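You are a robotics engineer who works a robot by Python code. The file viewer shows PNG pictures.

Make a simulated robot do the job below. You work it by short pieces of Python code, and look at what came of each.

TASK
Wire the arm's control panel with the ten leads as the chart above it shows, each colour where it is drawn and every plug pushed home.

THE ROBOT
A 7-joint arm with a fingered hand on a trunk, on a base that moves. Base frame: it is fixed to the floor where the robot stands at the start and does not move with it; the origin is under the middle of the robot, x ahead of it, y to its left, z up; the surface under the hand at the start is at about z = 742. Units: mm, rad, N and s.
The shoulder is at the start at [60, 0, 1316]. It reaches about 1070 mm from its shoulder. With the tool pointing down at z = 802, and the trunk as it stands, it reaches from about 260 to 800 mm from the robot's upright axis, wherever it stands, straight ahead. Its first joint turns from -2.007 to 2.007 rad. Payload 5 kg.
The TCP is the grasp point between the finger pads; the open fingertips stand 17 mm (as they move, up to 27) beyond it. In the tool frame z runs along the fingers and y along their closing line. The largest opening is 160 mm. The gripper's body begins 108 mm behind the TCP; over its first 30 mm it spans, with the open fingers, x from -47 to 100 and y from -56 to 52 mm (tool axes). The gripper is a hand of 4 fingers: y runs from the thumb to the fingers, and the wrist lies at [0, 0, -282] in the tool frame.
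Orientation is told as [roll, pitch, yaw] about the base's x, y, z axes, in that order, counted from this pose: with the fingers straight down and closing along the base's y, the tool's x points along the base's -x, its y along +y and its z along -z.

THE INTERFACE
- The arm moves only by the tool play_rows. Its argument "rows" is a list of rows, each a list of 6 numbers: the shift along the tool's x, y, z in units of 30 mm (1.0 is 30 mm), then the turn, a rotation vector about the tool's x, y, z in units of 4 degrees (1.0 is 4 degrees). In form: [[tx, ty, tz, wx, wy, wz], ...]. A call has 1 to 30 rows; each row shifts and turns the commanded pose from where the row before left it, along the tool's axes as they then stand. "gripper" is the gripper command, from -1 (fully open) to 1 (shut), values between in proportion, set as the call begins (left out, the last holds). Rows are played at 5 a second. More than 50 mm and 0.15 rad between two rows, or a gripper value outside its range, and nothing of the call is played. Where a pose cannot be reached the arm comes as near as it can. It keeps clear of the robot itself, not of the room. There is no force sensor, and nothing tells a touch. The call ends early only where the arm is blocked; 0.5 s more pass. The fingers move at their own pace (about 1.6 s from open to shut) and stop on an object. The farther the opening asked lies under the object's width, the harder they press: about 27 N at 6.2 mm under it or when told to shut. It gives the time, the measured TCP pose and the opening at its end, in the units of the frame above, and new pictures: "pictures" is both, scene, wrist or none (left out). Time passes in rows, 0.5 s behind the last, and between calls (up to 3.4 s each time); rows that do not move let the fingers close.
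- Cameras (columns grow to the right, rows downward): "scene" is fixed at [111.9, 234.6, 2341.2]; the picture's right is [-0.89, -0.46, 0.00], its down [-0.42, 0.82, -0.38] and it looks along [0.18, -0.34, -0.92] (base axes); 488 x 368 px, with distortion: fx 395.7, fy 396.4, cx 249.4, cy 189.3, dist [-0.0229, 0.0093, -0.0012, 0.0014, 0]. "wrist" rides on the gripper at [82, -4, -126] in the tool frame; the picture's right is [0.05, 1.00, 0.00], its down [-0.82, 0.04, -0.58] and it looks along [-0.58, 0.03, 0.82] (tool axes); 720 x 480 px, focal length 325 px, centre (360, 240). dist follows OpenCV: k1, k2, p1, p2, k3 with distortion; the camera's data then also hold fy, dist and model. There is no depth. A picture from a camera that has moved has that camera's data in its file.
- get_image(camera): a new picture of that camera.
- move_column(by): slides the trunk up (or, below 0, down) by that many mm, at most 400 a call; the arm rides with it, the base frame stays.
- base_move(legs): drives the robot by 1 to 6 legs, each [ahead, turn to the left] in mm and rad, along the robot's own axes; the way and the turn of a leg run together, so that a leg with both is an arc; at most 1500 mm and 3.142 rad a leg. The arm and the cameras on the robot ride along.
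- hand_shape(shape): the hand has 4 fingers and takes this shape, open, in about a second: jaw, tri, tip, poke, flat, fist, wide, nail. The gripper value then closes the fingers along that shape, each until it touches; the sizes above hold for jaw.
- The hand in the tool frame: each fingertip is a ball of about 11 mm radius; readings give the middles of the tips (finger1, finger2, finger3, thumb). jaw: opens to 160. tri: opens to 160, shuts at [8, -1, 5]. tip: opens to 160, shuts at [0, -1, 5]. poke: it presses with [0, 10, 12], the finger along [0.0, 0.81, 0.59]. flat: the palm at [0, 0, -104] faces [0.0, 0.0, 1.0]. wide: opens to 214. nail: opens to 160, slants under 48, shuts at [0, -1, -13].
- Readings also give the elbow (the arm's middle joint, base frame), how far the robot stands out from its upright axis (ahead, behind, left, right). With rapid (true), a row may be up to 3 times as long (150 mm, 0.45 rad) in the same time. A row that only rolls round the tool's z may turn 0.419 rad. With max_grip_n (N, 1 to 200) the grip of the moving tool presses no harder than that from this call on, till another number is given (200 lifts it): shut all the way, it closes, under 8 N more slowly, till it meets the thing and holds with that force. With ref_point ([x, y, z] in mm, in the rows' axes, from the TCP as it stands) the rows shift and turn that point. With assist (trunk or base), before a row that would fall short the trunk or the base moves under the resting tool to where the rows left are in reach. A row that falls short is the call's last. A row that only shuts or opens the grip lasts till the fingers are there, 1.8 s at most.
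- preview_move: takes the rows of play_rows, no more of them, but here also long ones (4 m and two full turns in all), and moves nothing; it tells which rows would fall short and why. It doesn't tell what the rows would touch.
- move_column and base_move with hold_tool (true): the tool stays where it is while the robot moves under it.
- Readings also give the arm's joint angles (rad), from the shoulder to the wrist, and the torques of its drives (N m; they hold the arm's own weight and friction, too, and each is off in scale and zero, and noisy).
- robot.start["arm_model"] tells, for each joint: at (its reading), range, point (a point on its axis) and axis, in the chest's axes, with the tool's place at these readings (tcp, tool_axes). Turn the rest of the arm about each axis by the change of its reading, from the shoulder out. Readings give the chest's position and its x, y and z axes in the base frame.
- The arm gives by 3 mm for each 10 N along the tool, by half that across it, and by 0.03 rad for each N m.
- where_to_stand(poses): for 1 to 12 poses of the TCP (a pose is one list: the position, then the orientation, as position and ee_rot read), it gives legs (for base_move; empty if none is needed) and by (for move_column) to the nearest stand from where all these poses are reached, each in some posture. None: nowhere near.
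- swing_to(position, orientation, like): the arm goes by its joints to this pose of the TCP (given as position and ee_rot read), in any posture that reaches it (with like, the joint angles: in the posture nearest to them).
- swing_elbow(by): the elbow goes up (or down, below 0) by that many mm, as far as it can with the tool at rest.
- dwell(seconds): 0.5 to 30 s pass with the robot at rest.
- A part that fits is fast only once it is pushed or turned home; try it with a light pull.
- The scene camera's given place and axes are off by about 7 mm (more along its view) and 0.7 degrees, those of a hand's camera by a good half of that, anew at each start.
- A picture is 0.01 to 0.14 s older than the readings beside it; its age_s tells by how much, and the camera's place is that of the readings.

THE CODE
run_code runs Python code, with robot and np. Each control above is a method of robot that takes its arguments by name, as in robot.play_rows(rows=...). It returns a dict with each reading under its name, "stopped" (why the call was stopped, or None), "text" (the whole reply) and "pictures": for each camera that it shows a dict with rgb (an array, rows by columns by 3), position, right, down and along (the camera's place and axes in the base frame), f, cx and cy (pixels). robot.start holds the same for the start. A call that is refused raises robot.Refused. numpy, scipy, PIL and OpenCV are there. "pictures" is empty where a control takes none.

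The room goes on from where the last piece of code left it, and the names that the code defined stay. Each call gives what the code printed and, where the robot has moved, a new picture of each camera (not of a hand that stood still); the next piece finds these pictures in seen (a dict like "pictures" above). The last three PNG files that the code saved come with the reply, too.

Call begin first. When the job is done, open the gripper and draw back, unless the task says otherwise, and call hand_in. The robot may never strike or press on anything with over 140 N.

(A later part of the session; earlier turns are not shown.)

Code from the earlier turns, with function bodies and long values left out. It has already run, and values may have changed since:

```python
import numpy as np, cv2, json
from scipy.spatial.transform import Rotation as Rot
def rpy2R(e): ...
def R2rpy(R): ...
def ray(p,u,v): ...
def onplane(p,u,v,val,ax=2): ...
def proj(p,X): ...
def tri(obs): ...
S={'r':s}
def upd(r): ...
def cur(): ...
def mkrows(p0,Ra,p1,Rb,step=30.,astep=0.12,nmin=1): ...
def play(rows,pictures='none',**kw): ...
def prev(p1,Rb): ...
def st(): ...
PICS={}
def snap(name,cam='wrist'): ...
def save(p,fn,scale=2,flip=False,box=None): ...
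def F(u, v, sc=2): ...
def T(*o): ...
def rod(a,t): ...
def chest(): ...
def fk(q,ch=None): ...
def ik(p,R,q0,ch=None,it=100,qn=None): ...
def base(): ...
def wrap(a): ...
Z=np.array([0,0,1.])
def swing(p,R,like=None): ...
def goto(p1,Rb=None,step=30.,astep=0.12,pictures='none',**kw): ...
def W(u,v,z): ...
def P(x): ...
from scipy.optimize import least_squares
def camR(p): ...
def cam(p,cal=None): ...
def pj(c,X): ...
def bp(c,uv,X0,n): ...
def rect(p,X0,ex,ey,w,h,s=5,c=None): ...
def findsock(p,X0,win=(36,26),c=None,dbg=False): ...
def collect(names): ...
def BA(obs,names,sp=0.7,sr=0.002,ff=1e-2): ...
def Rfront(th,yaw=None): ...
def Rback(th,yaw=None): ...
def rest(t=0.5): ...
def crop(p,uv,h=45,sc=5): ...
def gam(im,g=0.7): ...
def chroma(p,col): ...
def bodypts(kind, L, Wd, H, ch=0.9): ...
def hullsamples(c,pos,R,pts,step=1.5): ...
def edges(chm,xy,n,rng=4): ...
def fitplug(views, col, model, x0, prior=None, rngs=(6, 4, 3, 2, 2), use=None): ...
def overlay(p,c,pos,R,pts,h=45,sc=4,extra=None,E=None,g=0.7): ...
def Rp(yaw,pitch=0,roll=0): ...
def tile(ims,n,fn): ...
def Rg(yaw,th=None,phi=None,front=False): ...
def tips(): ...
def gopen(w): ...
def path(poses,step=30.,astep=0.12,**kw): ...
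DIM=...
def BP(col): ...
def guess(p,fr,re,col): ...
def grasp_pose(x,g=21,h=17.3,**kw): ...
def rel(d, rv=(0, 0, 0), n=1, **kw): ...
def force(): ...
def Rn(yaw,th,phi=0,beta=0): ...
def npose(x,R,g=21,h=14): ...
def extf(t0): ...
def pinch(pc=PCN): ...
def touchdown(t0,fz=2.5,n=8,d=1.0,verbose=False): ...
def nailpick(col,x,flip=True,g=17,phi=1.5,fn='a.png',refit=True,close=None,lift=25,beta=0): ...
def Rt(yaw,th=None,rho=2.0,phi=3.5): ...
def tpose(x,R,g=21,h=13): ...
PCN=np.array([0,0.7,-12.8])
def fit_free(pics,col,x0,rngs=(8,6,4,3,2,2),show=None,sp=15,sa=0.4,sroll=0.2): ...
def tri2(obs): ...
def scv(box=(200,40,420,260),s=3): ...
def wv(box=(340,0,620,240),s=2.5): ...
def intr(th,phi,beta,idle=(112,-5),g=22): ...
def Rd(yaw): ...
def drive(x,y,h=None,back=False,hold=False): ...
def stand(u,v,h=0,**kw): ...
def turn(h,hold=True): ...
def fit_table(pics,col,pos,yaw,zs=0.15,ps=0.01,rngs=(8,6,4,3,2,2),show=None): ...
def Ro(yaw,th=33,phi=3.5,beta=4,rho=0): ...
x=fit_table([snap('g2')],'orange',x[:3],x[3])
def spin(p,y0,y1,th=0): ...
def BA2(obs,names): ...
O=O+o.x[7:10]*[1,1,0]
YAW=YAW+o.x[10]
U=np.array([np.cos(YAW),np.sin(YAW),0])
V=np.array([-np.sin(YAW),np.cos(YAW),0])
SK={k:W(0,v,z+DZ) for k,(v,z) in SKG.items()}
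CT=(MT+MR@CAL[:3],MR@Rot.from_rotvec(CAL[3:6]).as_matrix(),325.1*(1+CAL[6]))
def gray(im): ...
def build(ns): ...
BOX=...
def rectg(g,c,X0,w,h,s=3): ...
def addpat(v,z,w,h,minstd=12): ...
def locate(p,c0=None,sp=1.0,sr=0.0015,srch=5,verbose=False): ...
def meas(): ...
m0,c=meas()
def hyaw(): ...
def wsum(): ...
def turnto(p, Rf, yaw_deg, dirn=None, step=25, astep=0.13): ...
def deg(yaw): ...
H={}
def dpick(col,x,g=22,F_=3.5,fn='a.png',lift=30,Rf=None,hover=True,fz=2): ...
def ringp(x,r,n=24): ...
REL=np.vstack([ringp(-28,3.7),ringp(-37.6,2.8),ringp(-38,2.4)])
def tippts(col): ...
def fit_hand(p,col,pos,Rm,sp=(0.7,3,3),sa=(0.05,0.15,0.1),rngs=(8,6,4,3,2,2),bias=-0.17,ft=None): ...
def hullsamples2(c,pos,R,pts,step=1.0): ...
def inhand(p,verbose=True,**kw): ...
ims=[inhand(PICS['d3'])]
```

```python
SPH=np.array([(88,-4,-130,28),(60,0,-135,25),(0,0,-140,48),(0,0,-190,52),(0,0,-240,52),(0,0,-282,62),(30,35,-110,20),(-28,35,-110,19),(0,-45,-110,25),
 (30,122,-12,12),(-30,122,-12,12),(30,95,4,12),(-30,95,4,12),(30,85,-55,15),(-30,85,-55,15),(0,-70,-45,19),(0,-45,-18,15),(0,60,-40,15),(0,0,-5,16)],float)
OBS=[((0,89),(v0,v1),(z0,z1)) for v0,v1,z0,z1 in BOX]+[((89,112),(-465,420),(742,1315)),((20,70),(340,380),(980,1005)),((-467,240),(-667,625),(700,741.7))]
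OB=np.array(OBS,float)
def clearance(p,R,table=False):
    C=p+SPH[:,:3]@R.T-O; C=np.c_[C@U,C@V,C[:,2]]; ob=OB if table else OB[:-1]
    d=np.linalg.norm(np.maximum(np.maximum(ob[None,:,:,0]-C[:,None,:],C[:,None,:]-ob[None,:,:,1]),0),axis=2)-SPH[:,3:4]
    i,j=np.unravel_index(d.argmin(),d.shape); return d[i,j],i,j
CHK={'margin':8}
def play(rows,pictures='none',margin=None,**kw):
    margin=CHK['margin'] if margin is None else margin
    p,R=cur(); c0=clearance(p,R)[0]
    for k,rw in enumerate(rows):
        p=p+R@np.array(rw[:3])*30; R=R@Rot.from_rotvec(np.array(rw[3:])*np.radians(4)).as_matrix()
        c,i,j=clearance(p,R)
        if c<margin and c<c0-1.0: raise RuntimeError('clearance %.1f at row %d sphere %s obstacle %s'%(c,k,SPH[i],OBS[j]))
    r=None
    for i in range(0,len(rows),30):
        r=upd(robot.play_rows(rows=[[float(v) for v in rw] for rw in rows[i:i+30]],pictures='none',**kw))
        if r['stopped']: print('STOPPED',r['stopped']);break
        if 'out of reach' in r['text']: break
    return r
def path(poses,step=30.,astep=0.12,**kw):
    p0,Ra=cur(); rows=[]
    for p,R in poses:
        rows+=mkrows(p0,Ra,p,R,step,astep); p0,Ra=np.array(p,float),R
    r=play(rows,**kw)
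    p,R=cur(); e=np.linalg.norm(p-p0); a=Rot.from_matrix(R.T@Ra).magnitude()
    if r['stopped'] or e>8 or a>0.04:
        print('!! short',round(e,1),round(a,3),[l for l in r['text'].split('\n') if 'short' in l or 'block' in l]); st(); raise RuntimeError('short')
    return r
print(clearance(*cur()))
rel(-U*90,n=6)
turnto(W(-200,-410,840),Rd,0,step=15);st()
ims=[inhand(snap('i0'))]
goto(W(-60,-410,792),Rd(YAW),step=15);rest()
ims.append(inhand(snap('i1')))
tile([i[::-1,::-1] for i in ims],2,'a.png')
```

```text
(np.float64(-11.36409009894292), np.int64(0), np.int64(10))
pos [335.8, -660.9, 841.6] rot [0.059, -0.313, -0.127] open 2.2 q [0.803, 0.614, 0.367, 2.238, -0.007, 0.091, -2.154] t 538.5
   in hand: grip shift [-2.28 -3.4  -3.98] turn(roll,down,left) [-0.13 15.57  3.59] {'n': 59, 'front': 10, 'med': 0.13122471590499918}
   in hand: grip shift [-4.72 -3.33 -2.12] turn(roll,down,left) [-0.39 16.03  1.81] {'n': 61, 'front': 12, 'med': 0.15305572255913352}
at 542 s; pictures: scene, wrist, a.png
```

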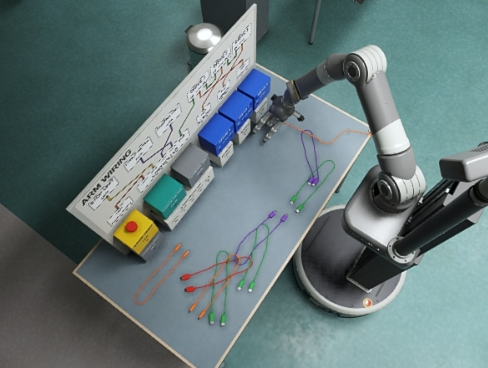

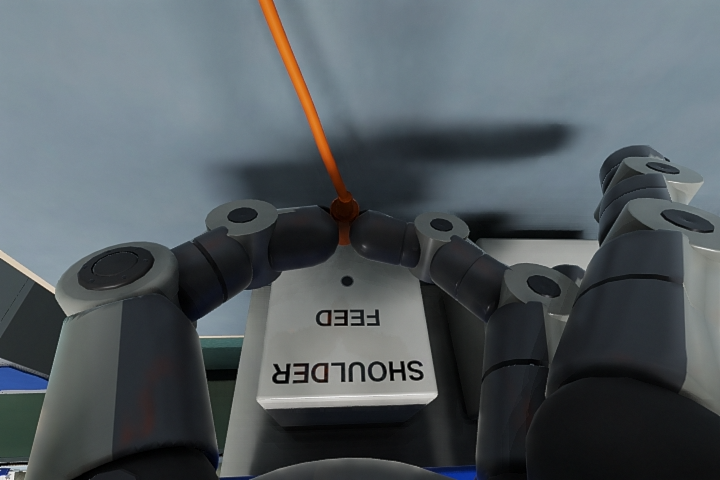

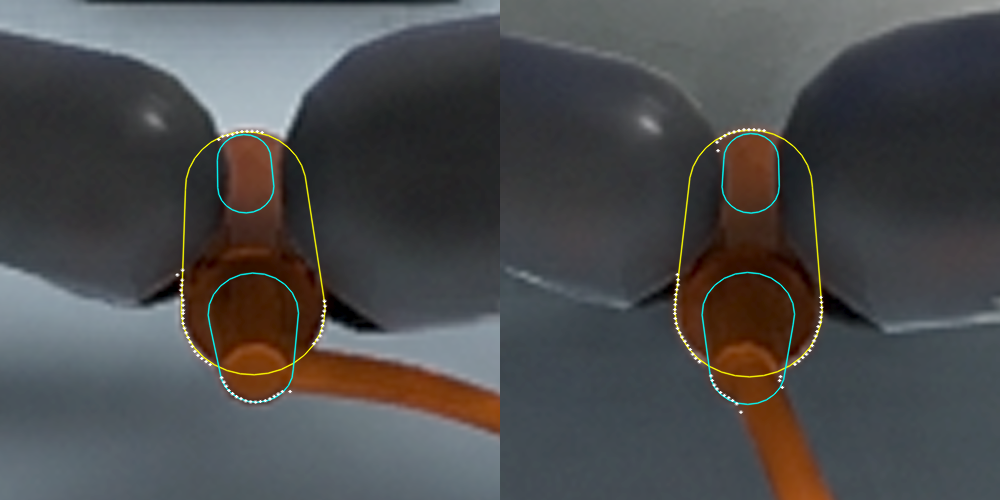

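```python
def gripgeo(po,Ro,ft=None):
    ft=np.array(S['r']['fingertips'] if ft is None else ft)[[1,3]]; b=np.array([0,ft[:,1].mean(),ft[:,2].mean()])
    q=Ro.T@(b-po); return -q[0],q[2]     # g: balls behind the front, d: balls above the axis
def fit_hand(p,col,pos,Rm,g0,d0,sg=1.5,sd=0.8,sa=(0.06,0.2,0.1),rngs=(8,6,4,3,2,2),bias=-0.17,ft=None):
    d=DIM[col]; pos=np.array(pos,float); sa=np.array(sa,float)
    if d[0]=='cyl': sa[0]=1e-3
    B=bodypts(d[0],d[1]+bias,d[2]+bias,d[3]+bias); gp=np.array([-20.,0,0])
    def model(x):
        Rr=Rm@Rot.from_rotvec(x[3:6]).as_matrix(); return pos+Rm@(x[:3]+gp)-Rr@gp,Rr
    ft0=S['r']['fingertips'] if ft is None else ft
    ft=np.array(ft0)[[1,3]]+[0,.7,0]; fq=pj(CT,ft); fr=np.array([11.,12.8])/np.linalg.norm(ft-CT[0],axis=1)*325
    x=np.zeros(6); ch=chroma(p,col)
    for rng in rngs:
        po,Ro=model(x); D=[]; hull=cv2.convexHull(pj(CT,po+B@Ro.T).astype(np.float32)); hr=cv2.convexHull(pj(CT,po+REL@Ro.T).astype(np.float32))
        for pts,other in ((B,hr),(REL,hull)):
            a,b,t,n,xy=hullsamples2(CT,po,Ro,pts)
            e,ok=edges(ch,xy,n,rng)
            ok&=np.array([cv2.pointPolygonTest(other,(float(q[0]),float(q[1])),True)<-1.0 for q in xy])
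            for q,r in zip(fq,fr): ok&=np.linalg.norm(xy-q,axis=1)>r
            X=pts[a]*(1-t)+pts[b]*t
            D.append((X[ok],n[ok],e[ok]))
        X,n,e=[np.concatenate(k) for k in zip(*D)]; fs=max(1,rng/2)
        def res(x):
            po,Ro=model(x); g,dd=gripgeo(po,Ro,ft0)
            r=((pj(CT,po+X@Ro.T)-e)*n).sum(1)/0.5; r=np.sign(r)*fs*np.sqrt(np.log1p((r/fs)**2))*0.5
            return np.r_[r,(g-g0)/sg,(dd-d0)/sd,x[1]/4,x[3:]/sa]
        o_=least_squares(res,x,x_scale=[1,1,1,.03,.03,.03]); x=o_.x
    po,Ro=model(x)
    H['fit']=dict(n=len(X),front=int((X[:,0]>-14).sum()),med=round(float(np.median(np.abs(((pj(CT,po+X@Ro.T)-e)*n).sum(1)))),2) if len(X) else 9)
    im=overlay(p,CT,po,Ro,B,h=50,sc=5,extra=[po+tippts(col)@Ro.T,po+REL@Ro.T],E=e)
    return po,Ro,im
def inhand(p,verbose=True,**kw):
    H['hp'],H['hR'],im=fit_hand(p,H['col'],H['hp'],H['hR'],H['g'],H['d'],**kw)
    a=H['hR'][:,0]; g,d=gripgeo(H['hp'],H['hR'])
    H['txt']='g %.1f d %.1f th %.1f skew %.1f y %.1f %s'%(g,d,np.degrees(np.arctan2(a[2],-a[0])),np.degrees(np.arcsin(a[1])),(H['hp']-20*a)[1],list(H['fit'].values()))
    if verbose: print('   in hand:',H['txt'])
    return im
def toolpose(c): 
    R=c[1]@CT[1].T; return c[0]-R@CT[0],R
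def state(sock,refit=True,verbose=True,**kw):
    p=snap('st'); c,k=locate(p); tp,tR=toolpose(c)
    im=inhand(p,False,**kw) if refit else overlay(p,CT,H['hp'],H['hR'],BP(H['col']),h=50,sc=5)
    Rw=tR@H['hR']; L=DIM[H['col']][4]; tip=tp+tR@H['hp']+L*Rw[:,0]; e=P(tip)-P(SK[sock]); a=Rw[:,0]
    ft=tp+np.array(S['r']['fingertips'])@tR.T
    H.update(tp=tp,tR=tR,Rw=Rw,tip=tip,e=e,ang=np.degrees([np.arcsin(Rw[2,1]),np.arcsin(a[2]),np.arctan2(a@V,a@U)]),idle=P(ft[2])[0]+11)
    uv=pj(CT,H['hp']+BP(H['col'])@H['hR'].T).mean(0); q=(pj(c,SK[sock])-uv+50)*5
    cv2.drawMarker(im,(int(q[0]),int(q[1])),(0,255,0),cv2.MARKER_CROSS,14,1)
    if verbose: print('tip',e,'roll,up,left',H['ang'].round(1),'idle %.1f'%H['idle'],'k',k,'|',H['txt'])
    return im[::-1,::-1]
def mvabout(d,rv=(0,0,0),about=None,n=1,margin=-4):
    # shift d (panel axes) and turn rv (panel axes, deg) of the hand about a world point
    M=np.c_[U,V,Z]; dR=Rot.from_rotvec(M@np.radians(rv)).as_matrix(); about=H['tip'] if about is None else about
    dd=M@np.array(d,float)+(dR-np.eye(3))@(H['tp']-about)
    p,R=cur(); return play(mkrows(p,R,p+dd,dR@R,10,0.06,nmin=n),margin=margin)
def aim(sock,u,yaw=6.,pitch=0.,roll=None,tol=0.35,it=5,off=(0,0)):
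    for i in range(it):
        im=state(sock); e=H['e']-[u,*off]
        if roll is None:
            y=H['tR'][:,1]; dr=3-np.degrees(np.arcsin(y[2]))
        else: dr=roll-H['ang'][0]
        rv=np.array([dr,H['ang'][1]-pitch,yaw-H['ang'][2]])
        if np.abs(e[1:]).max()<tol and abs(e[0])<1 and np.abs(rv).max()<1.5: break
        if np.abs(rv).max()<1.5: rv*=0
        mvabout(-e*(1 if np.abs(e).max()>1.5 else 0.8),rv)
    return im
H['g']=24.5;H['d']=10.2
ims=[aim('sh',-14,it=2),aim('sh',-4)]
tile(ims,2,'a.png')
```

```text
tip [-36.39  -2.95  -3.3 ] roll,up,left [ -0.4 -14.9   1.6] idle -24.5 k 15 | g 23.1 d 10.0 th 33.1 skew -0.3 y -4.7 [61, 11, 0.29]
tip [-14.16   0.88  -0.04] roll,up,left [-1.3  0.4  7.5] idle -17.2 k 14 | g 23.3 d 10.2 th 32.7 skew 1.4 y -5.0 [61, 10, 0.22]
tip [-14.23   0.95  -0.13] roll,up,left [-1.2  0.2  7.5] idle -17.2 k 14 | g 23.4 d 10.2 th 32.9 skew 1.5 y -5.0 [58, 10, 0.26]
tip [-4.26  0.31  0.68] roll,up,left [-1.1  0.9  6.9] idle -4.9 k 15 | g 23.3 d 10.1 th 32.4 skew 2.1 y -4.9 [61, 11, 0.33]
tip [-3.58  0.2   1.38] roll,up,left [-1.1  2.4  6.6] idle -4.1 k 15 | g 23.0 d 10.2 th 30.9 skew 1.9 y -4.9 [62, 11, 0.33]
Traceback (most recent call last):
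  File "code70", line 68, in <module>
    ims=[aim('sh',-14,it=2),aim('sh',-4)]
                            ~~~^^^^^^^^^
  File "code70", line 65, in aim
    mvabout(-e*(1 if np.abs(e).max()>1.5 else 0.8),rv)
    ~~~~~~~^^^^^^^^^^^^^^^^^^^^^^^^^^^^^^^^^^^^^^^^^^^
  File "code70", line 55, in mvabout
    p,R=cur(); return play(mkrows(p,R,p+dd,dR@R,10,0.06,nmin=n),margin=margin)
                      ~~~~^^^^^^^^^^^^^^^^^^^^^^^^^^^^^^^^^^^^^^^^^^^^^^^^^^^^
  File "code69", line 17, in play
    if c<margin and c<c0-1.0: raise RuntimeError('clearance %.1f at row %d sphere %s obstacle %s'%(c,k,SPH[i],OBS[j]))
                              ^^^^^^^^^^^^^^^^^^^^^^^^^^^^^^^^^^^^^^^^^^^^^^^^^^^^^^^^^^^^^^^^^^^^^^^^^^^^^^^^^^^^^^^^
RuntimeError: clearance -4.2 at row 0 sphere [-30.  95.   4.  12.] obstacle ((0, 89), (-319, -231), (754, 852))
at 545 s; pictures: scene, wrist
```

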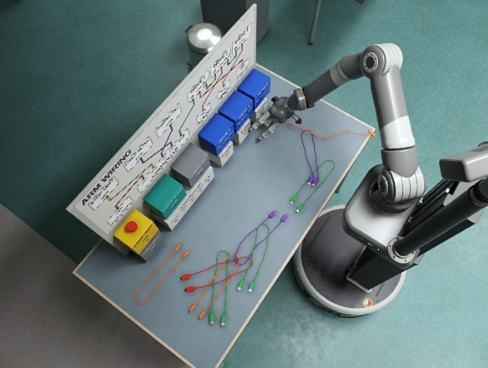

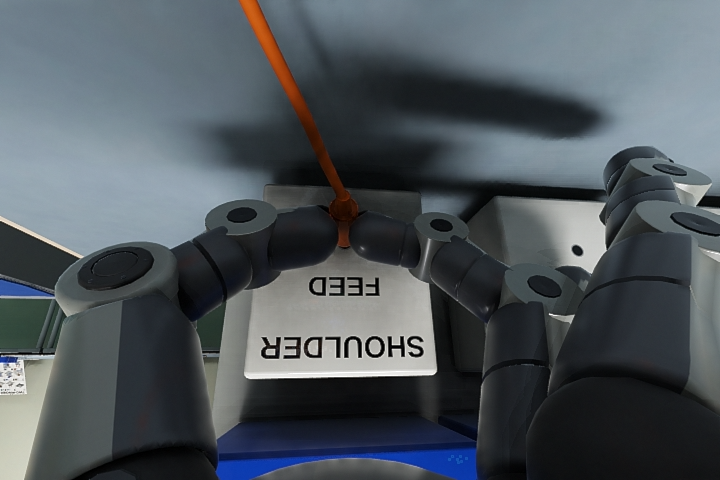

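```python
def clearance(p,R,table=False):
    SP=SPH.copy(); ft=np.array(S['r']['fingertips']); SP[9,:3]=ft[0];SP[10,:3]=ft[2];SP[11,:3]=ft[0];SP[12,:3]=ft[2];SP[9:13,3]=11
    C=p+SP[:,:3]@R.T-O; C=np.c_[C@U,C@V,C[:,2]]; ob=OB if table else OB[:-1]
    d=np.linalg.norm(np.maximum(np.maximum(ob[None,:,:,0]-C[:,None,:],C[:,None,:]-ob[None,:,:,1]),0),axis=2)-SP[:,3:4]
    i,j=np.unravel_index(d.argmin(),d.shape); return d[i,j],i,j
ims=[state('sh')];rest(2);ims.append(state('sh'))
ims.append(aim('sh',-3,yaw=7))
tile(ims,3,'a.png')
```

```text
tip [-3.58  0.23  1.43] roll,up,left [-1.1  2.5  6.6] idle -4.1 k 15 | g 23.0 d 10.2 th 30.8 skew 1.9 y -4.9 [64, 12, 0.37]
tip [-3.45 -0.03  1.41] roll,up,left [-1.1  2.9  6.1] idle -4.2 k 15 | g 22.9 d 10.2 th 30.4 skew 1.4 y -4.9 [63, 11, 0.37]
tip [-3.45  0.02  1.39] roll,up,left [-1.1  2.8  6.2] idle -4.2 k 15 | g 23.0 d 10.2 th 30.4 skew 1.5 y -4.9 [64, 11, 0.38]
tip [-3.26 -0.56 -0.44] roll,up,left [-0.1  0.1  6.2] idle -3.2 k 10 | g 22.6 d 10.4 th 30.1 skew 1.2 y -4.9 [65, 12, 0.36]
tip [-3.18  1.43  0.4 ] roll,up,left [-0.1  0.   6.7] idle -3.2 k 10 | g 22.6 d 10.4 th 30.2 skew 1.6 y -4.9 [64, 11, 0.29]
tip [-2.4  -0.66  1.3 ] roll,up,left [-0.1  3.2  5.7] idle -2.7 k 10 | g 22.4 d 10.6 th 26.9 skew 0.8 y -4.9 [71, 13, 0.27]
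tip [-2.9  -1.37  1.92] roll,up,left [-0.2  2.3  4.3] idle -4.5 k 11 | g 21.7 d 10.8 th 24.4 skew -1.8 y -4.8 [73, 14, 0.19]
at 551 s; pictures: scene, wrist, a.png
```

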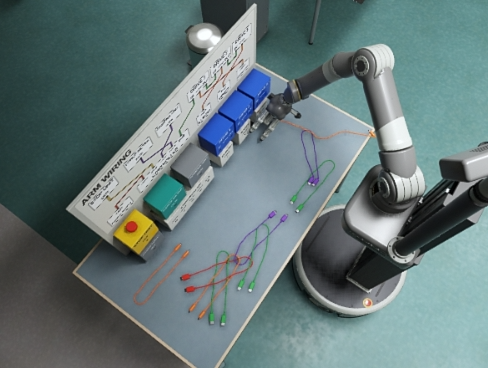

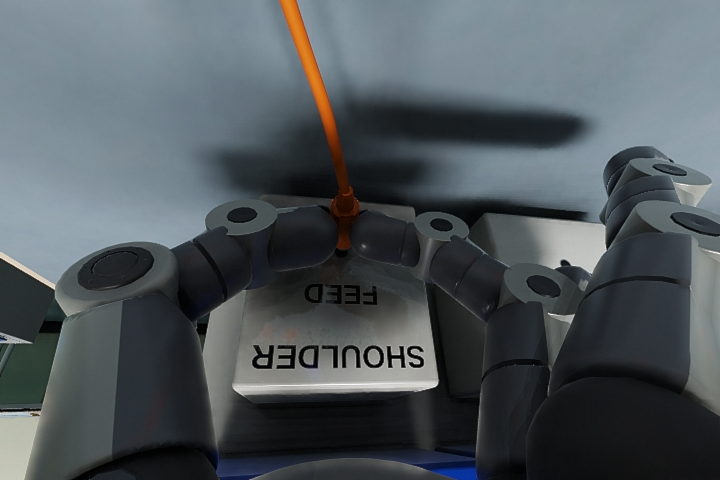

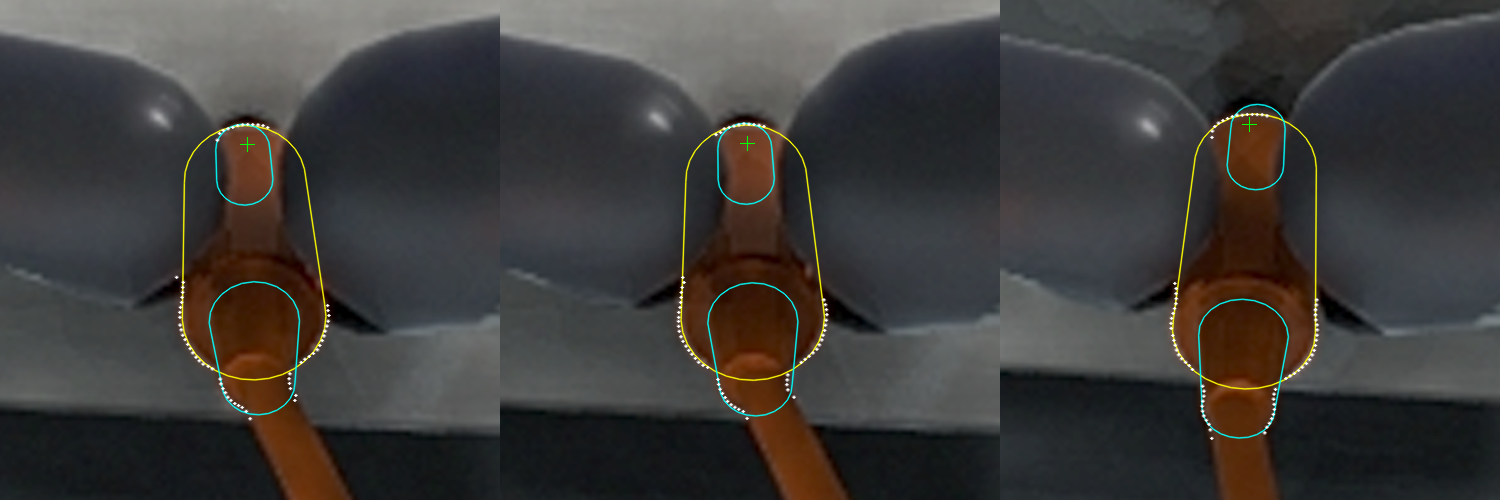

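```python
ims=[]
mvabout([-10,0,0],n=2);ims.append(state('sh'))
mvabout([0,0,-3]);ims.append(state('sh'))
mvabout([0,3,0]);ims.append(state('sh'))
mvabout([0,-3,3],[0,3,0]);ims.append(state('sh'))
rest(3);ims.append(state('sh'))
tile(ims,3,'a.png')
```

```text
tip [-12.65   0.12  -0.33] roll,up,left [-0.4 -0.   7.5] idle -18.8 k 13 | g 21.5 d 10.7 th 24.7 skew -1.5 y -4.8 [73, 14, 0.31]
tip [-13.35  -0.04  -3.95] roll,up,left [-0.3  0.   7.3] idle -19.2 k 14 | g 21.5 d 10.6 th 24.7 skew -1.5 y -4.9 [73, 14, 0.37]
tip [-14.05   3.57  -3.44] roll,up,left [-0.3  0.1  8.7] idle -19.7 k 15 | g 21.4 d 10.7 th 24.6 skew -0.1 y -4.9 [77, 13, 0.36]
tip [-13.65   0.87  -0.23] roll,up,left [ 0.2 -2.9  9. ] idle -18.0 k 14 | g 21.4 d 10.6 th 24.6 skew 0.2 y -4.8 [73, 13, 0.33]
tip [-14.12   0.51  -0.01] roll,up,left [ 0.1 -2.8  8.8] idle -18.5 k 14 | g 21.3 d 10.6 th 24.5 skew -0.0 y -4.9 [73, 14, 0.32]
at 557 s; pictures: scene, wrist, a.png
```

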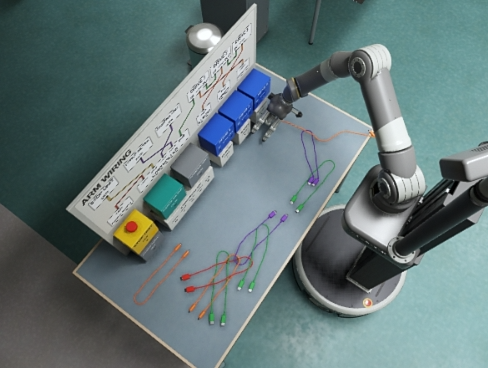

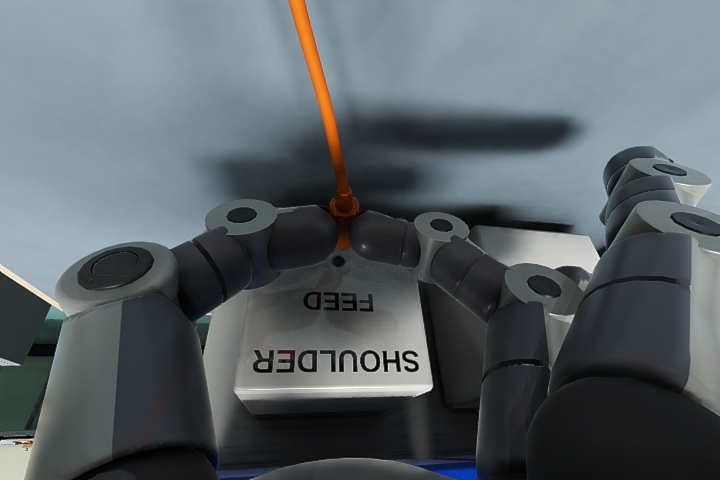

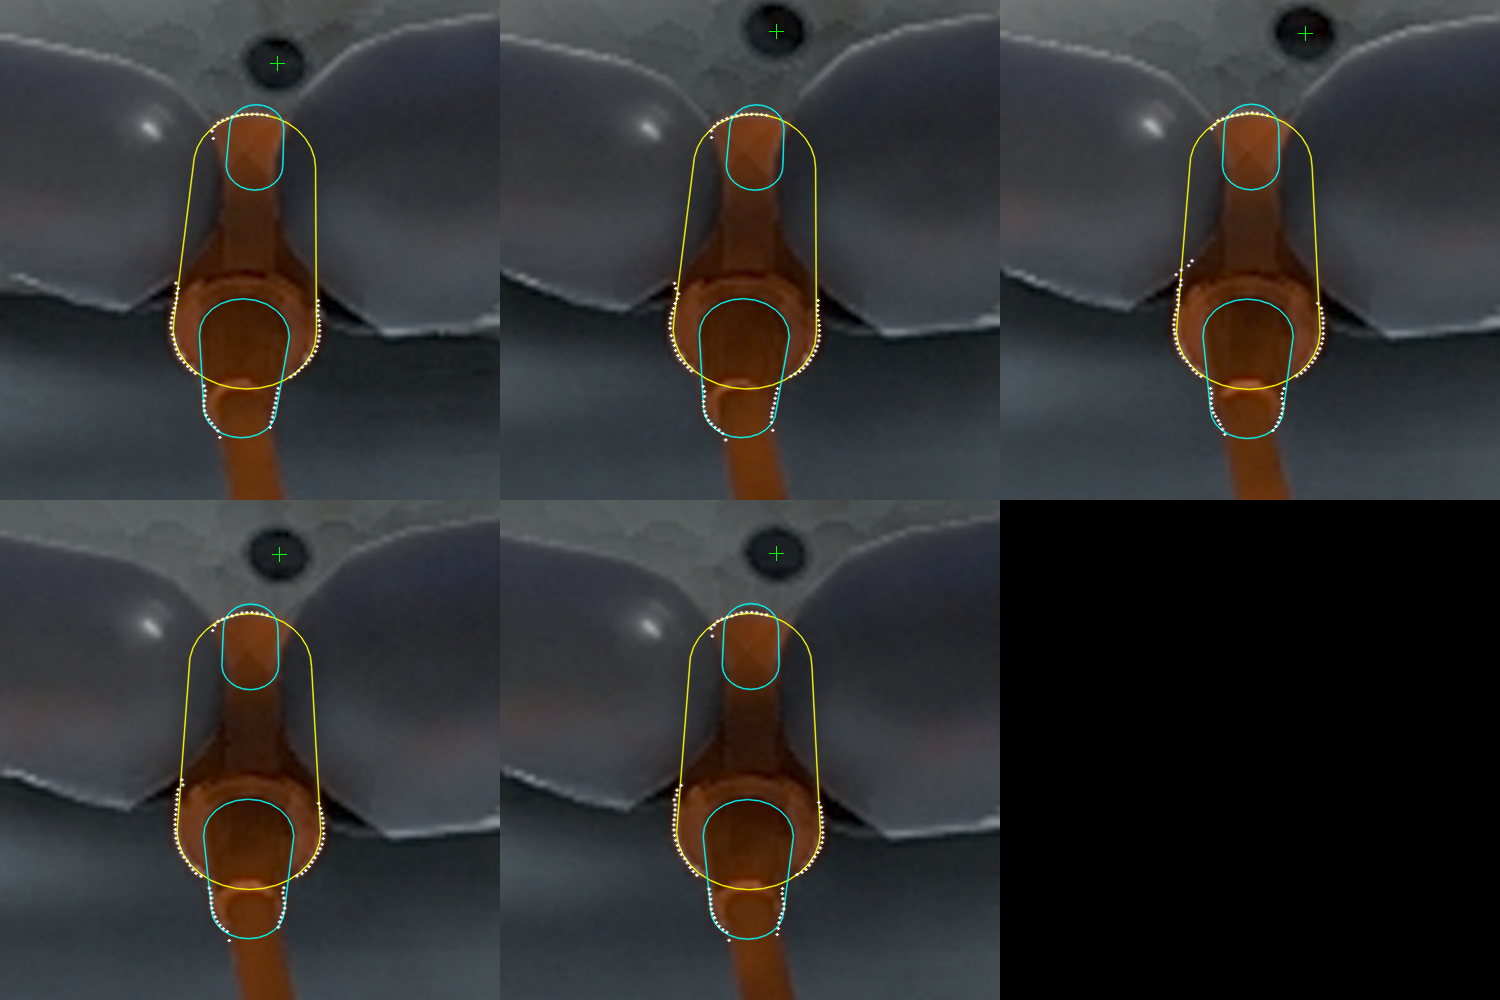

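```python
def ruler(p,c,x,col):
    R_=Rp(x[3]); im,a,b,ok=rect(p,x[:3]-R_[:,0]*12,R_[:,0],-R_[:,1],64,30,14,c); im=gam(im).copy()
    for t in range(-42,19,2):
        X_=int((t+12+32)*14-.5); cv2.line(im,(X_,0),(X_,25 if t%10 else 50),(255,255,0),1)
        if t%10==0: cv2.putText(im,str(t),(X_+2,65),0,.6,(255,255,0),1)
    for t in range(-14,15,2):
        Y_=int((t+15)*14-.5); cv2.line(im,(im.shape[1]-(20 if t%10 else 40),Y_),(im.shape[1],Y_),(255,255,0),1)
    return im
ims=[]
for col,n,fr,re in [('orange','p1',(331,86),(287,80)),('orange','p2',(374,118),(335,115)),('purple','p5',(367,227),(322,222)),('green','p5',(486,214),(530,214)),('red','p3',(212,171),(241,199)),('red','p1',(160,226),(200,250))]:
    a,yw=guess(PICS[n],fr,re,col); x_=fit_table([PICS[n]],col,a,yw); ims.append(ruler(PICS[n],cam(PICS[n]),x_,col))
tile(ims,2,'a.png')
```

```text
plug orange P [-63.27 287.73 747.7 ] yaw -94.7 pitch,roll [-0. -0.] bias -0.2 n 69 med 0.04
plug orange P [-110.63  290.69  747.7 ] yaw -94.8 pitch,roll [0. 0.] bias -0.48 n 54 med 0.07
plug purple P [-355.59  -68.44  746.7 ] yaw -95.0 pitch,roll [0.02 0.02] bias 0.1 n 86 med 0.12
plug green P [-342.94 -137.69  747.7 ] yaw 92.9 pitch,roll [ 0.01 -0.01] bias -0.26 n 60 med 0.07
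plug red P [-199.79  414.84  746.95] yaw 44.9 pitch,roll [-0.1  -0.01] bias -0.43 n 87 med 0.13
plug red P [-156.1   389.12  746.95] yaw 55.3 pitch,roll [0.02 0.02] bias -0.43 n 96 med 0.19
at 557 s; pictures: a.png
```

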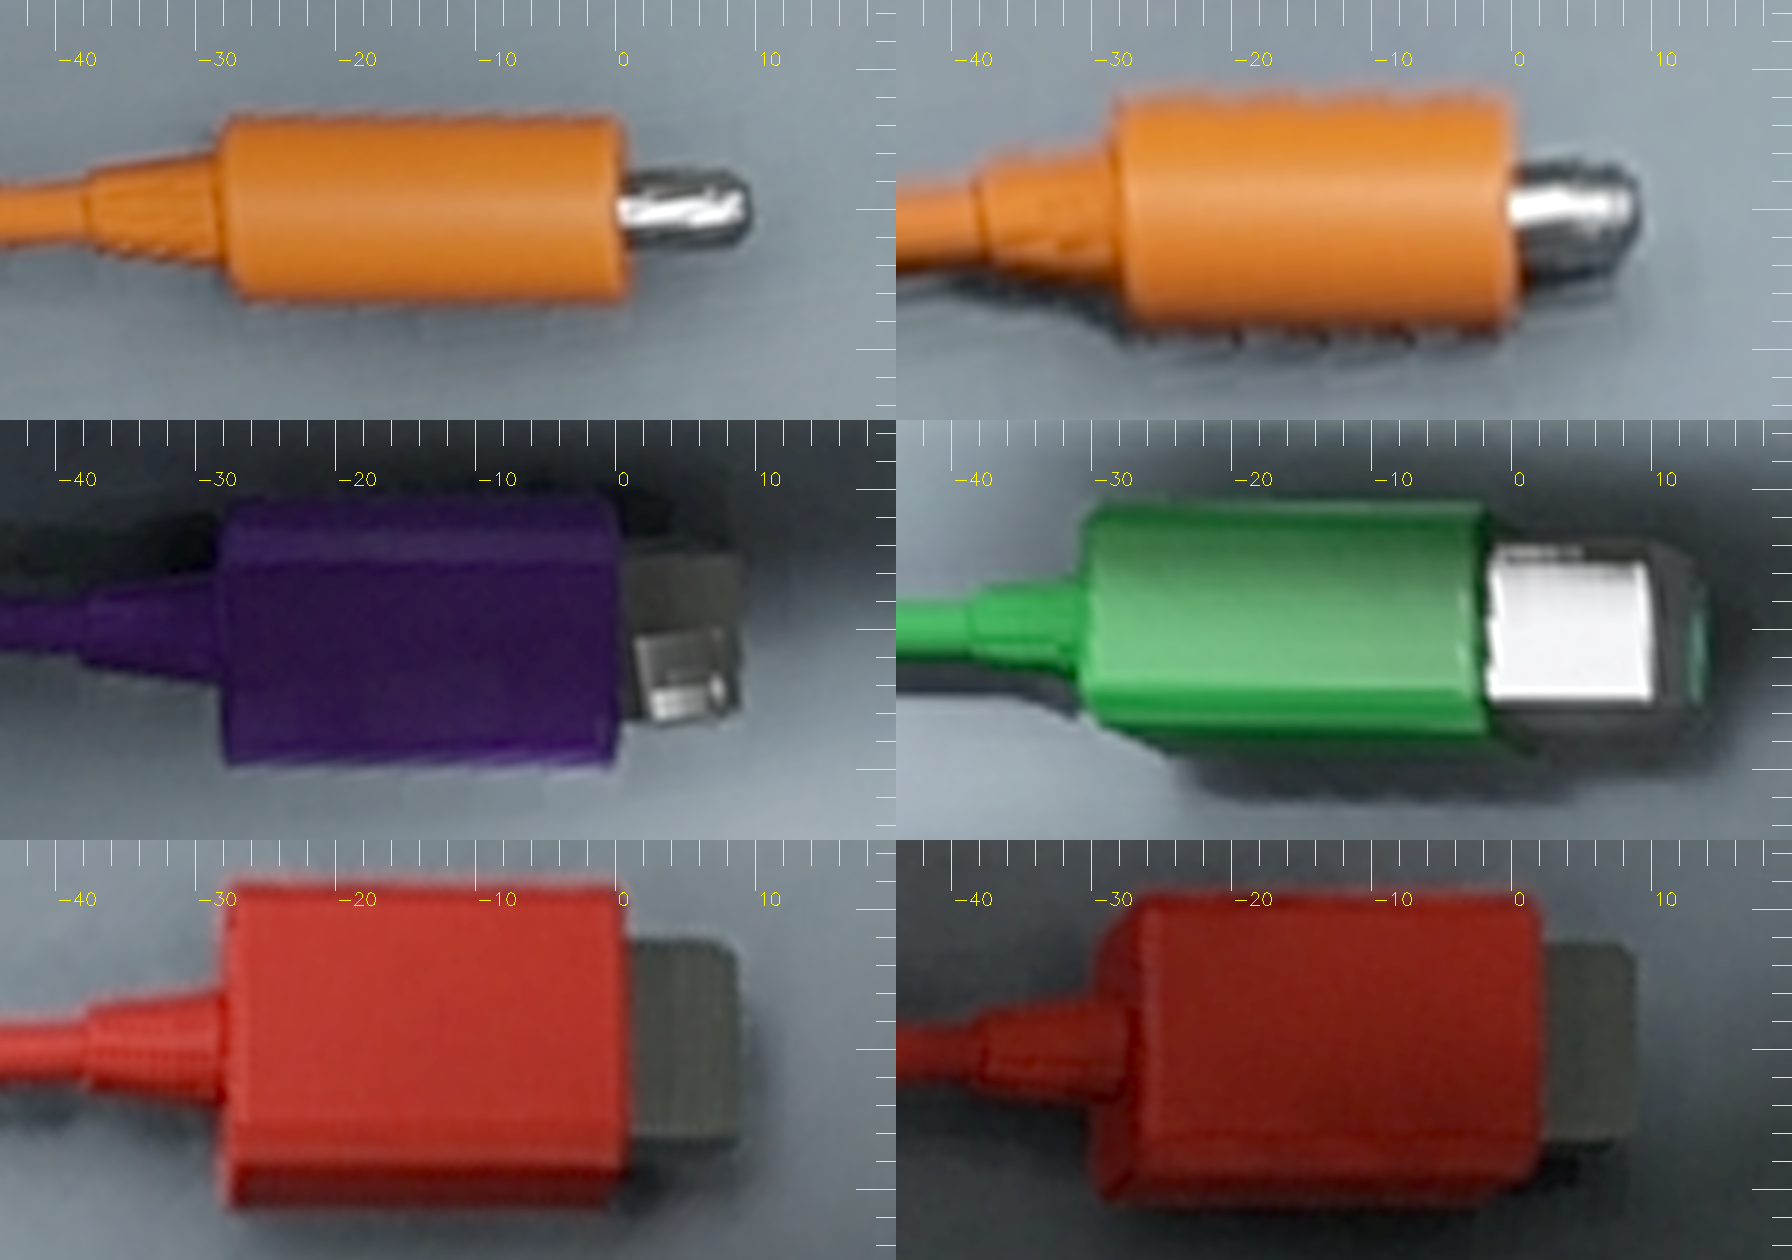

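```python
DIM['orange']=('cyl',28,12,12,9.5);DIM['green']=('box',28,15,12,13)
REL=np.vstack([ringp(-28,3.75),ringp(-37.7,2.55),ringp(-38,2.3)])
def fit_hand(p,col,pos,Rm,g0,d0,th0,sg=0.6,sd=2.5,sa=(0.06,0.2,0.1),sskew=0.05,rngs=(8,6,4,3,2,2),ft=None):
    d=DIM[col]; pos=np.array(pos,float); sa=np.array(sa,float)
    if d[0]=='cyl': sa[0]=1e-3
    B=BP(col); gp=np.array([-20.,0,0])
    def model(x):
        Rr=Rm@Rot.from_rotvec(x[3:6]).as_matrix(); return pos+Rm@(x[:3]+gp)-Rr@gp,Rr
    ft0=S['r']['fingertips'] if ft is None else ft
    ft=np.array(ft0)[[1,3]]+[0,.7,0]; fq=pj(CT,ft); fr=np.array([11.,12.8])/np.linalg.norm(ft-CT[0],axis=1)*325
    x=np.zeros(7); ch=chroma(p,col)
    for rng in rngs:
        po,Ro=model(x); D=[]; hull=cv2.convexHull(pj(CT,po+B@Ro.T).astype(np.float32)); hr=cv2.convexHull(pj(CT,po+REL@Ro.T).astype(np.float32))
        for pts,other in ((B,hr),(REL,hull)):
            a,b,t,n,xy=hullsamples2(CT,po,Ro,pts)
            e,ok=edges(ch,xy,n,rng)
            ok&=np.array([cv2.pointPolygonTest(other,(float(q[0]),float(q[1])),True)<-1.0 for q in xy])
            for q,r in zip(fq,fr): ok&=np.linalg.norm(xy-q,axis=1)>r
            X=pts[a]*(1-t)+pts[b]*t
            D.append((X[ok],n[ok],e[ok]))
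        X,n,e=[np.concatenate(k) for k in zip(*D)]; fs=max(1,rng/2)
        def res(x):
            po,Ro=model(x); g,dd=gripgeo(po,Ro,ft0)
            r=(((pj(CT,po+X@Ro.T)-e)*n).sum(1)+x[6])/0.5; r=np.sign(r)*fs*np.sqrt(np.log1p((r/fs)**2))*0.5
            return np.r_[r,(g-g0-10*(Ro[2,0]-np.sin(th0)))/sg,(dd-d0)/sd,x[1]/4,x[3:6]/sa,Ro[1,0]/sskew,x[6]/0.4]
        o_=least_squares(res,x,x_scale=[1,1,1,.03,.03,.03,.3]); x=o_.x
    po,Ro=model(x)
    H['fit']=dict(n=len(X),front=int((X[:,0]>-14).sum()),bias=round(float(x[6]),2),med=round(float(np.median(np.abs(((pj(CT,po+X@Ro.T)-e)*n).sum(1)+x[6]))),2) if len(X) else 9)
    im=overlay(p,CT,po,Ro,B,h=50,sc=5,extra=[po+tippts(col)@Ro.T,po+REL@Ro.T],E=e)
    return po,Ro,im
def inhand(p,verbose=True,**kw):
    H['hp'],H['hR'],im=fit_hand(p,H['col'],H['hp'],H['hR'],H['g'],H['d'],H['th0'],**kw)
    a=H['hR'][:,0]; g,d=gripgeo(H['hp'],H['hR'])
    H['txt']='g %.1f d %.1f th %.1f skew %.1f y %.1f %s'%(g,d,np.degrees(np.arctan2(a[2],-a[0])),np.degrees(np.arcsin(a[1])),(H['hp']-20*a)[1],list(H['fit'].values()))
    if verbose: print('   in hand:',H['txt'])
    return im
H.update(g=23.2,d=10,th0=np.radians(18))
ims=[aim('sh',-4,yaw=6,it=6)]
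tile(ims,1,'a.png')
```

```text
tip [-10.98   0.92  -1.8 ] roll,up,left [ 0.1 -2.3  8.6] idle -18.5 k 14 | g 23.9 d 12.6 th 23.9 skew -0.2 y -5.0 [74, 14, 0.42, 0.16]
tip [-4.43  0.57 -0.76] roll,up,left [-0.8  0.5  5.4] idle -8.3 k 12 | g 23.9 d 12.7 th 23.2 skew -0.9 y -4.9 [77, 14, 0.32, 0.15]
tip [-4.08  0.27 -0.15] roll,up,left [-0.9  0.3  5.7] idle -8.0 k 12 | g 23.9 d 12.6 th 23.4 skew -0.7 y -4.9 [75, 13, 0.34, 0.14]
at 558 s; pictures: scene, wrist, a.png
```

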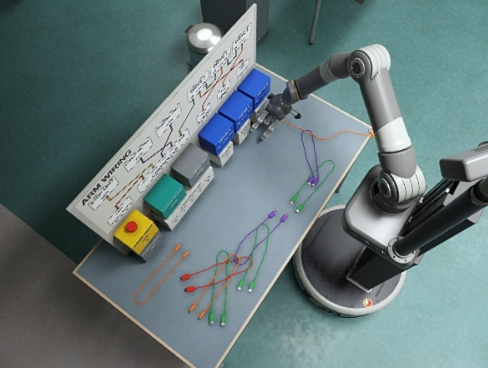

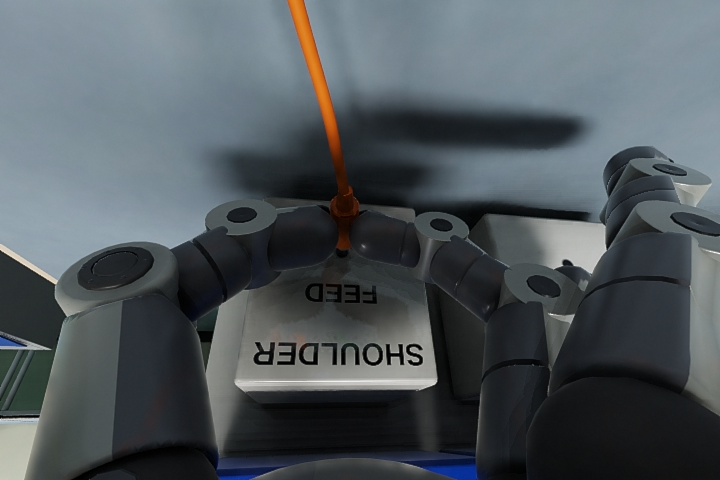

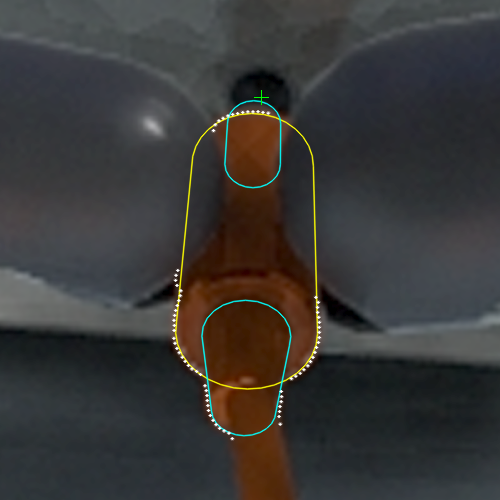

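```python
ims=[];t0=force()[1]
def fpanel(t0): f=extf(t0); return np.array([f@U,f@V,f[2]]).round(1)
for i in range(6):
    e=H['e']; mvabout([1.2,-0.6*e[1],-0.6*e[2]] if e[0]<-0.5 else [1.2,0,0],[0,0,0.5],margin=-2); ims.append(state('sh',sskew=0.2)); print('      F',fpanel(t0))
tile(ims,3,'a.png')
```

```text
tip [-2.27  0.35  0.33] roll,up,left [-0.9  0.1  6.2] idle -7.2 k 9 | g 23.9 d 12.6 th 23.6 skew -0.7 y -4.8 [74, 13, 0.3, 0.12]
      F [-0.5  0.3  0.5]
tip [-0.66 -0.34  0.26] roll,up,left [-0.9  0.6  6.4] idle -6.7 k 10 | g 23.9 d 12.7 th 23.1 skew -0.9 y -4.9 [75, 13, 0.26, 0.15]
      F [-0.3  0.   0.5]
tip [ 0.58  0.17 -0.13] roll,up,left [-0.9  0.7  7.3] idle -6.4 k 8 | g 23.9 d 12.7 th 23.1 skew -0.6 y -4.8 [76, 14, 0.28, 0.16]
      F [ 0.5  0.  -0.6]
tip [ 1.61  0.2  -0.33] roll,up,left [-0.9 -1.   8.1] idle -6.2 k 8 | g 24.1 d 13.0 th 24.7 skew -0.3 y -4.8 [75, 12, 0.28, 0.19]
      F [-1.  -0.1 -0.1]
tip [ 2.52  0.44 -0.88] roll,up,left [-0.9 -0.1  9.6] idle -6.4 k 7 | g 23.9 d 13.7 th 23.8 skew 0.6 y -4.7 [77, 11, 0.41, 0.17]
      F [-1.3 -0.1 -0. ]
tip [ 3.35  0.35 -1.23] roll,up,left [-0.9  0.7 10.8] idle -6.4 k 8 | g 23.7 d 14.4 th 23.1 skew 1.4 y -4.7 [79, 10, 0.52, 0.15]
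      F [-1.9  0.5  1.1]
at 561 s; pictures: scene, wrist, a.png
```

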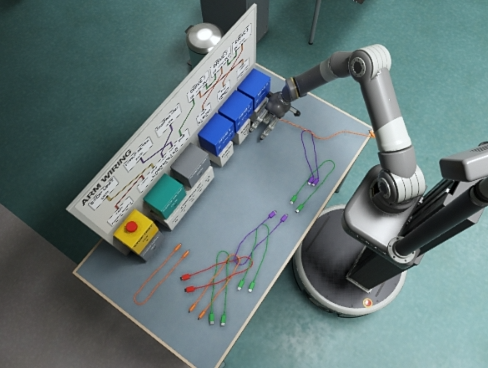

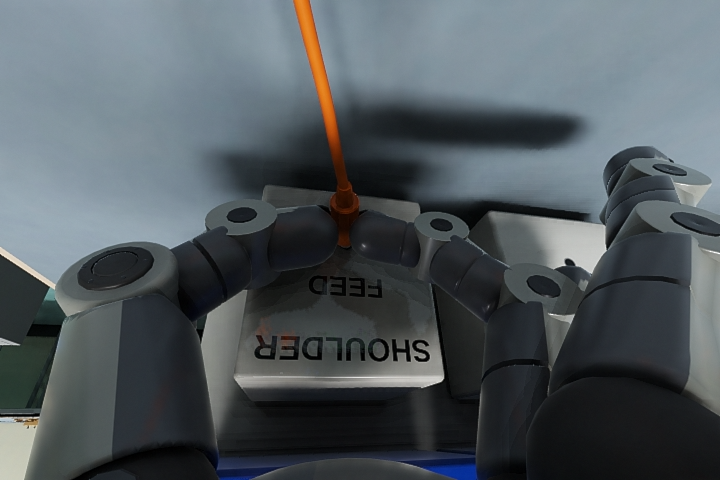

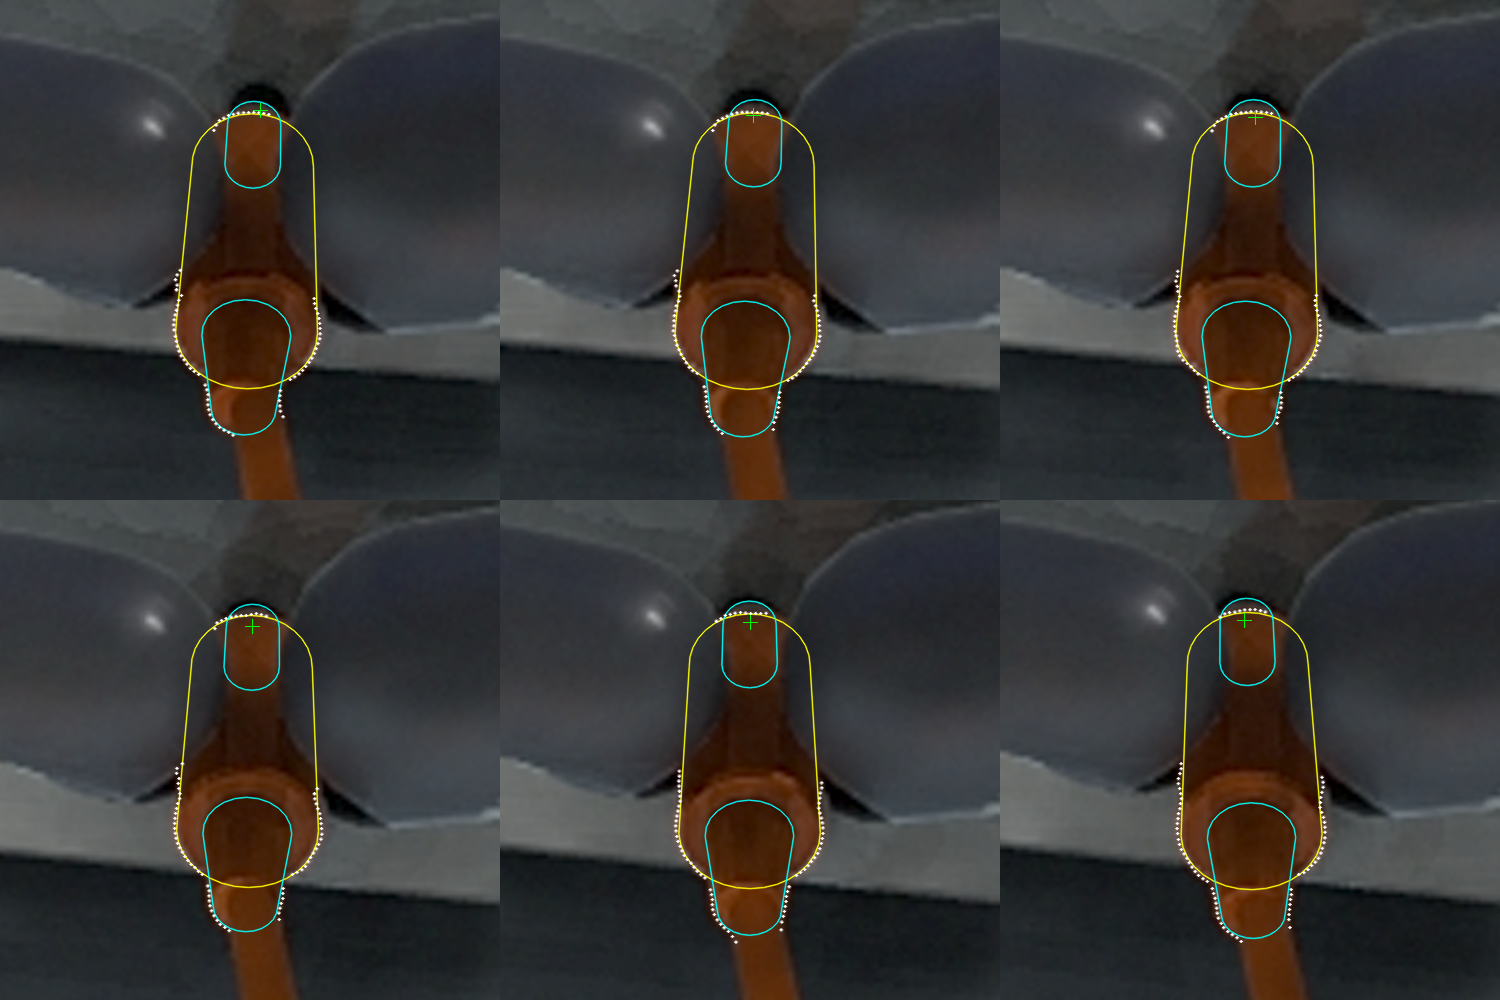

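```python
H['d']=12.65; KW=dict(sskew=0.3,sg=4,sd=0.3)
ims=[state('sh',**KW)]
for i in range(5):
    mvabout([0.35,1.1,0],margin=-2); ims.append(state('sh',**KW)); print('      F',fpanel(t0))
tile(ims,3,'a.png')
```

```text
tip [ 0.89 -0.08  0.18] roll,up,left [-0.9  0.1 10.8] idle -6.4 k 8 | g 21.4 d 12.7 th 23.7 skew 1.3 y -4.7 [81, 11, 0.24, 0.17]
tip [ 0.71 -0.03  0.17] roll,up,left [-0.9  0.4  8.8] idle -6.3 k 8 | g 21.0 d 12.7 th 23.3 skew -0.6 y -4.6 [81, 11, 0.22, 0.16]
      F [ 0.2 -0.5 -1.7]
tip [ 0.46 -0.26  0.6 ] roll,up,left [-0.9  0.2  6.7] idle -5.6 k 7 | g 19.9 d 12.7 th 23.4 skew -2.7 y -4.7 [87, 11, 0.08, 0.18]
      F [ 1.4 -0.7 -3. ]
tip [ 0.09 -0.6   0.78] roll,up,left [-0.9 -0.   5.6] idle -5.2 k 7 | g 19.4 d 12.7 th 23.5 skew -3.7 y -4.9 [86, 12, 0.11, 0.16]
      F [-1.3 -1.3 -0.6]
tip [ 0.09 -0.32  1.02] roll,up,left [-0.9  1.1  3.5] idle -4.8 k 7 | g 18.7 d 12.7 th 22.5 skew -5.8 y -4.9 [90, 14, 0.02, 0.17]
      F [-0.  -1.2 -1.8]
tip [-0.28 -0.53  1.19] roll,up,left [-0.8  1.3  0.9] idle -4.8 k 8 | g 18.2 d 12.7 th 22.0 skew -8.3 y -4.8 [100, 18, 0.04, 0.14]
      F [ 0.2 -2.  -1.6]
at 564 s; pictures: scene, wrist, a.png
```

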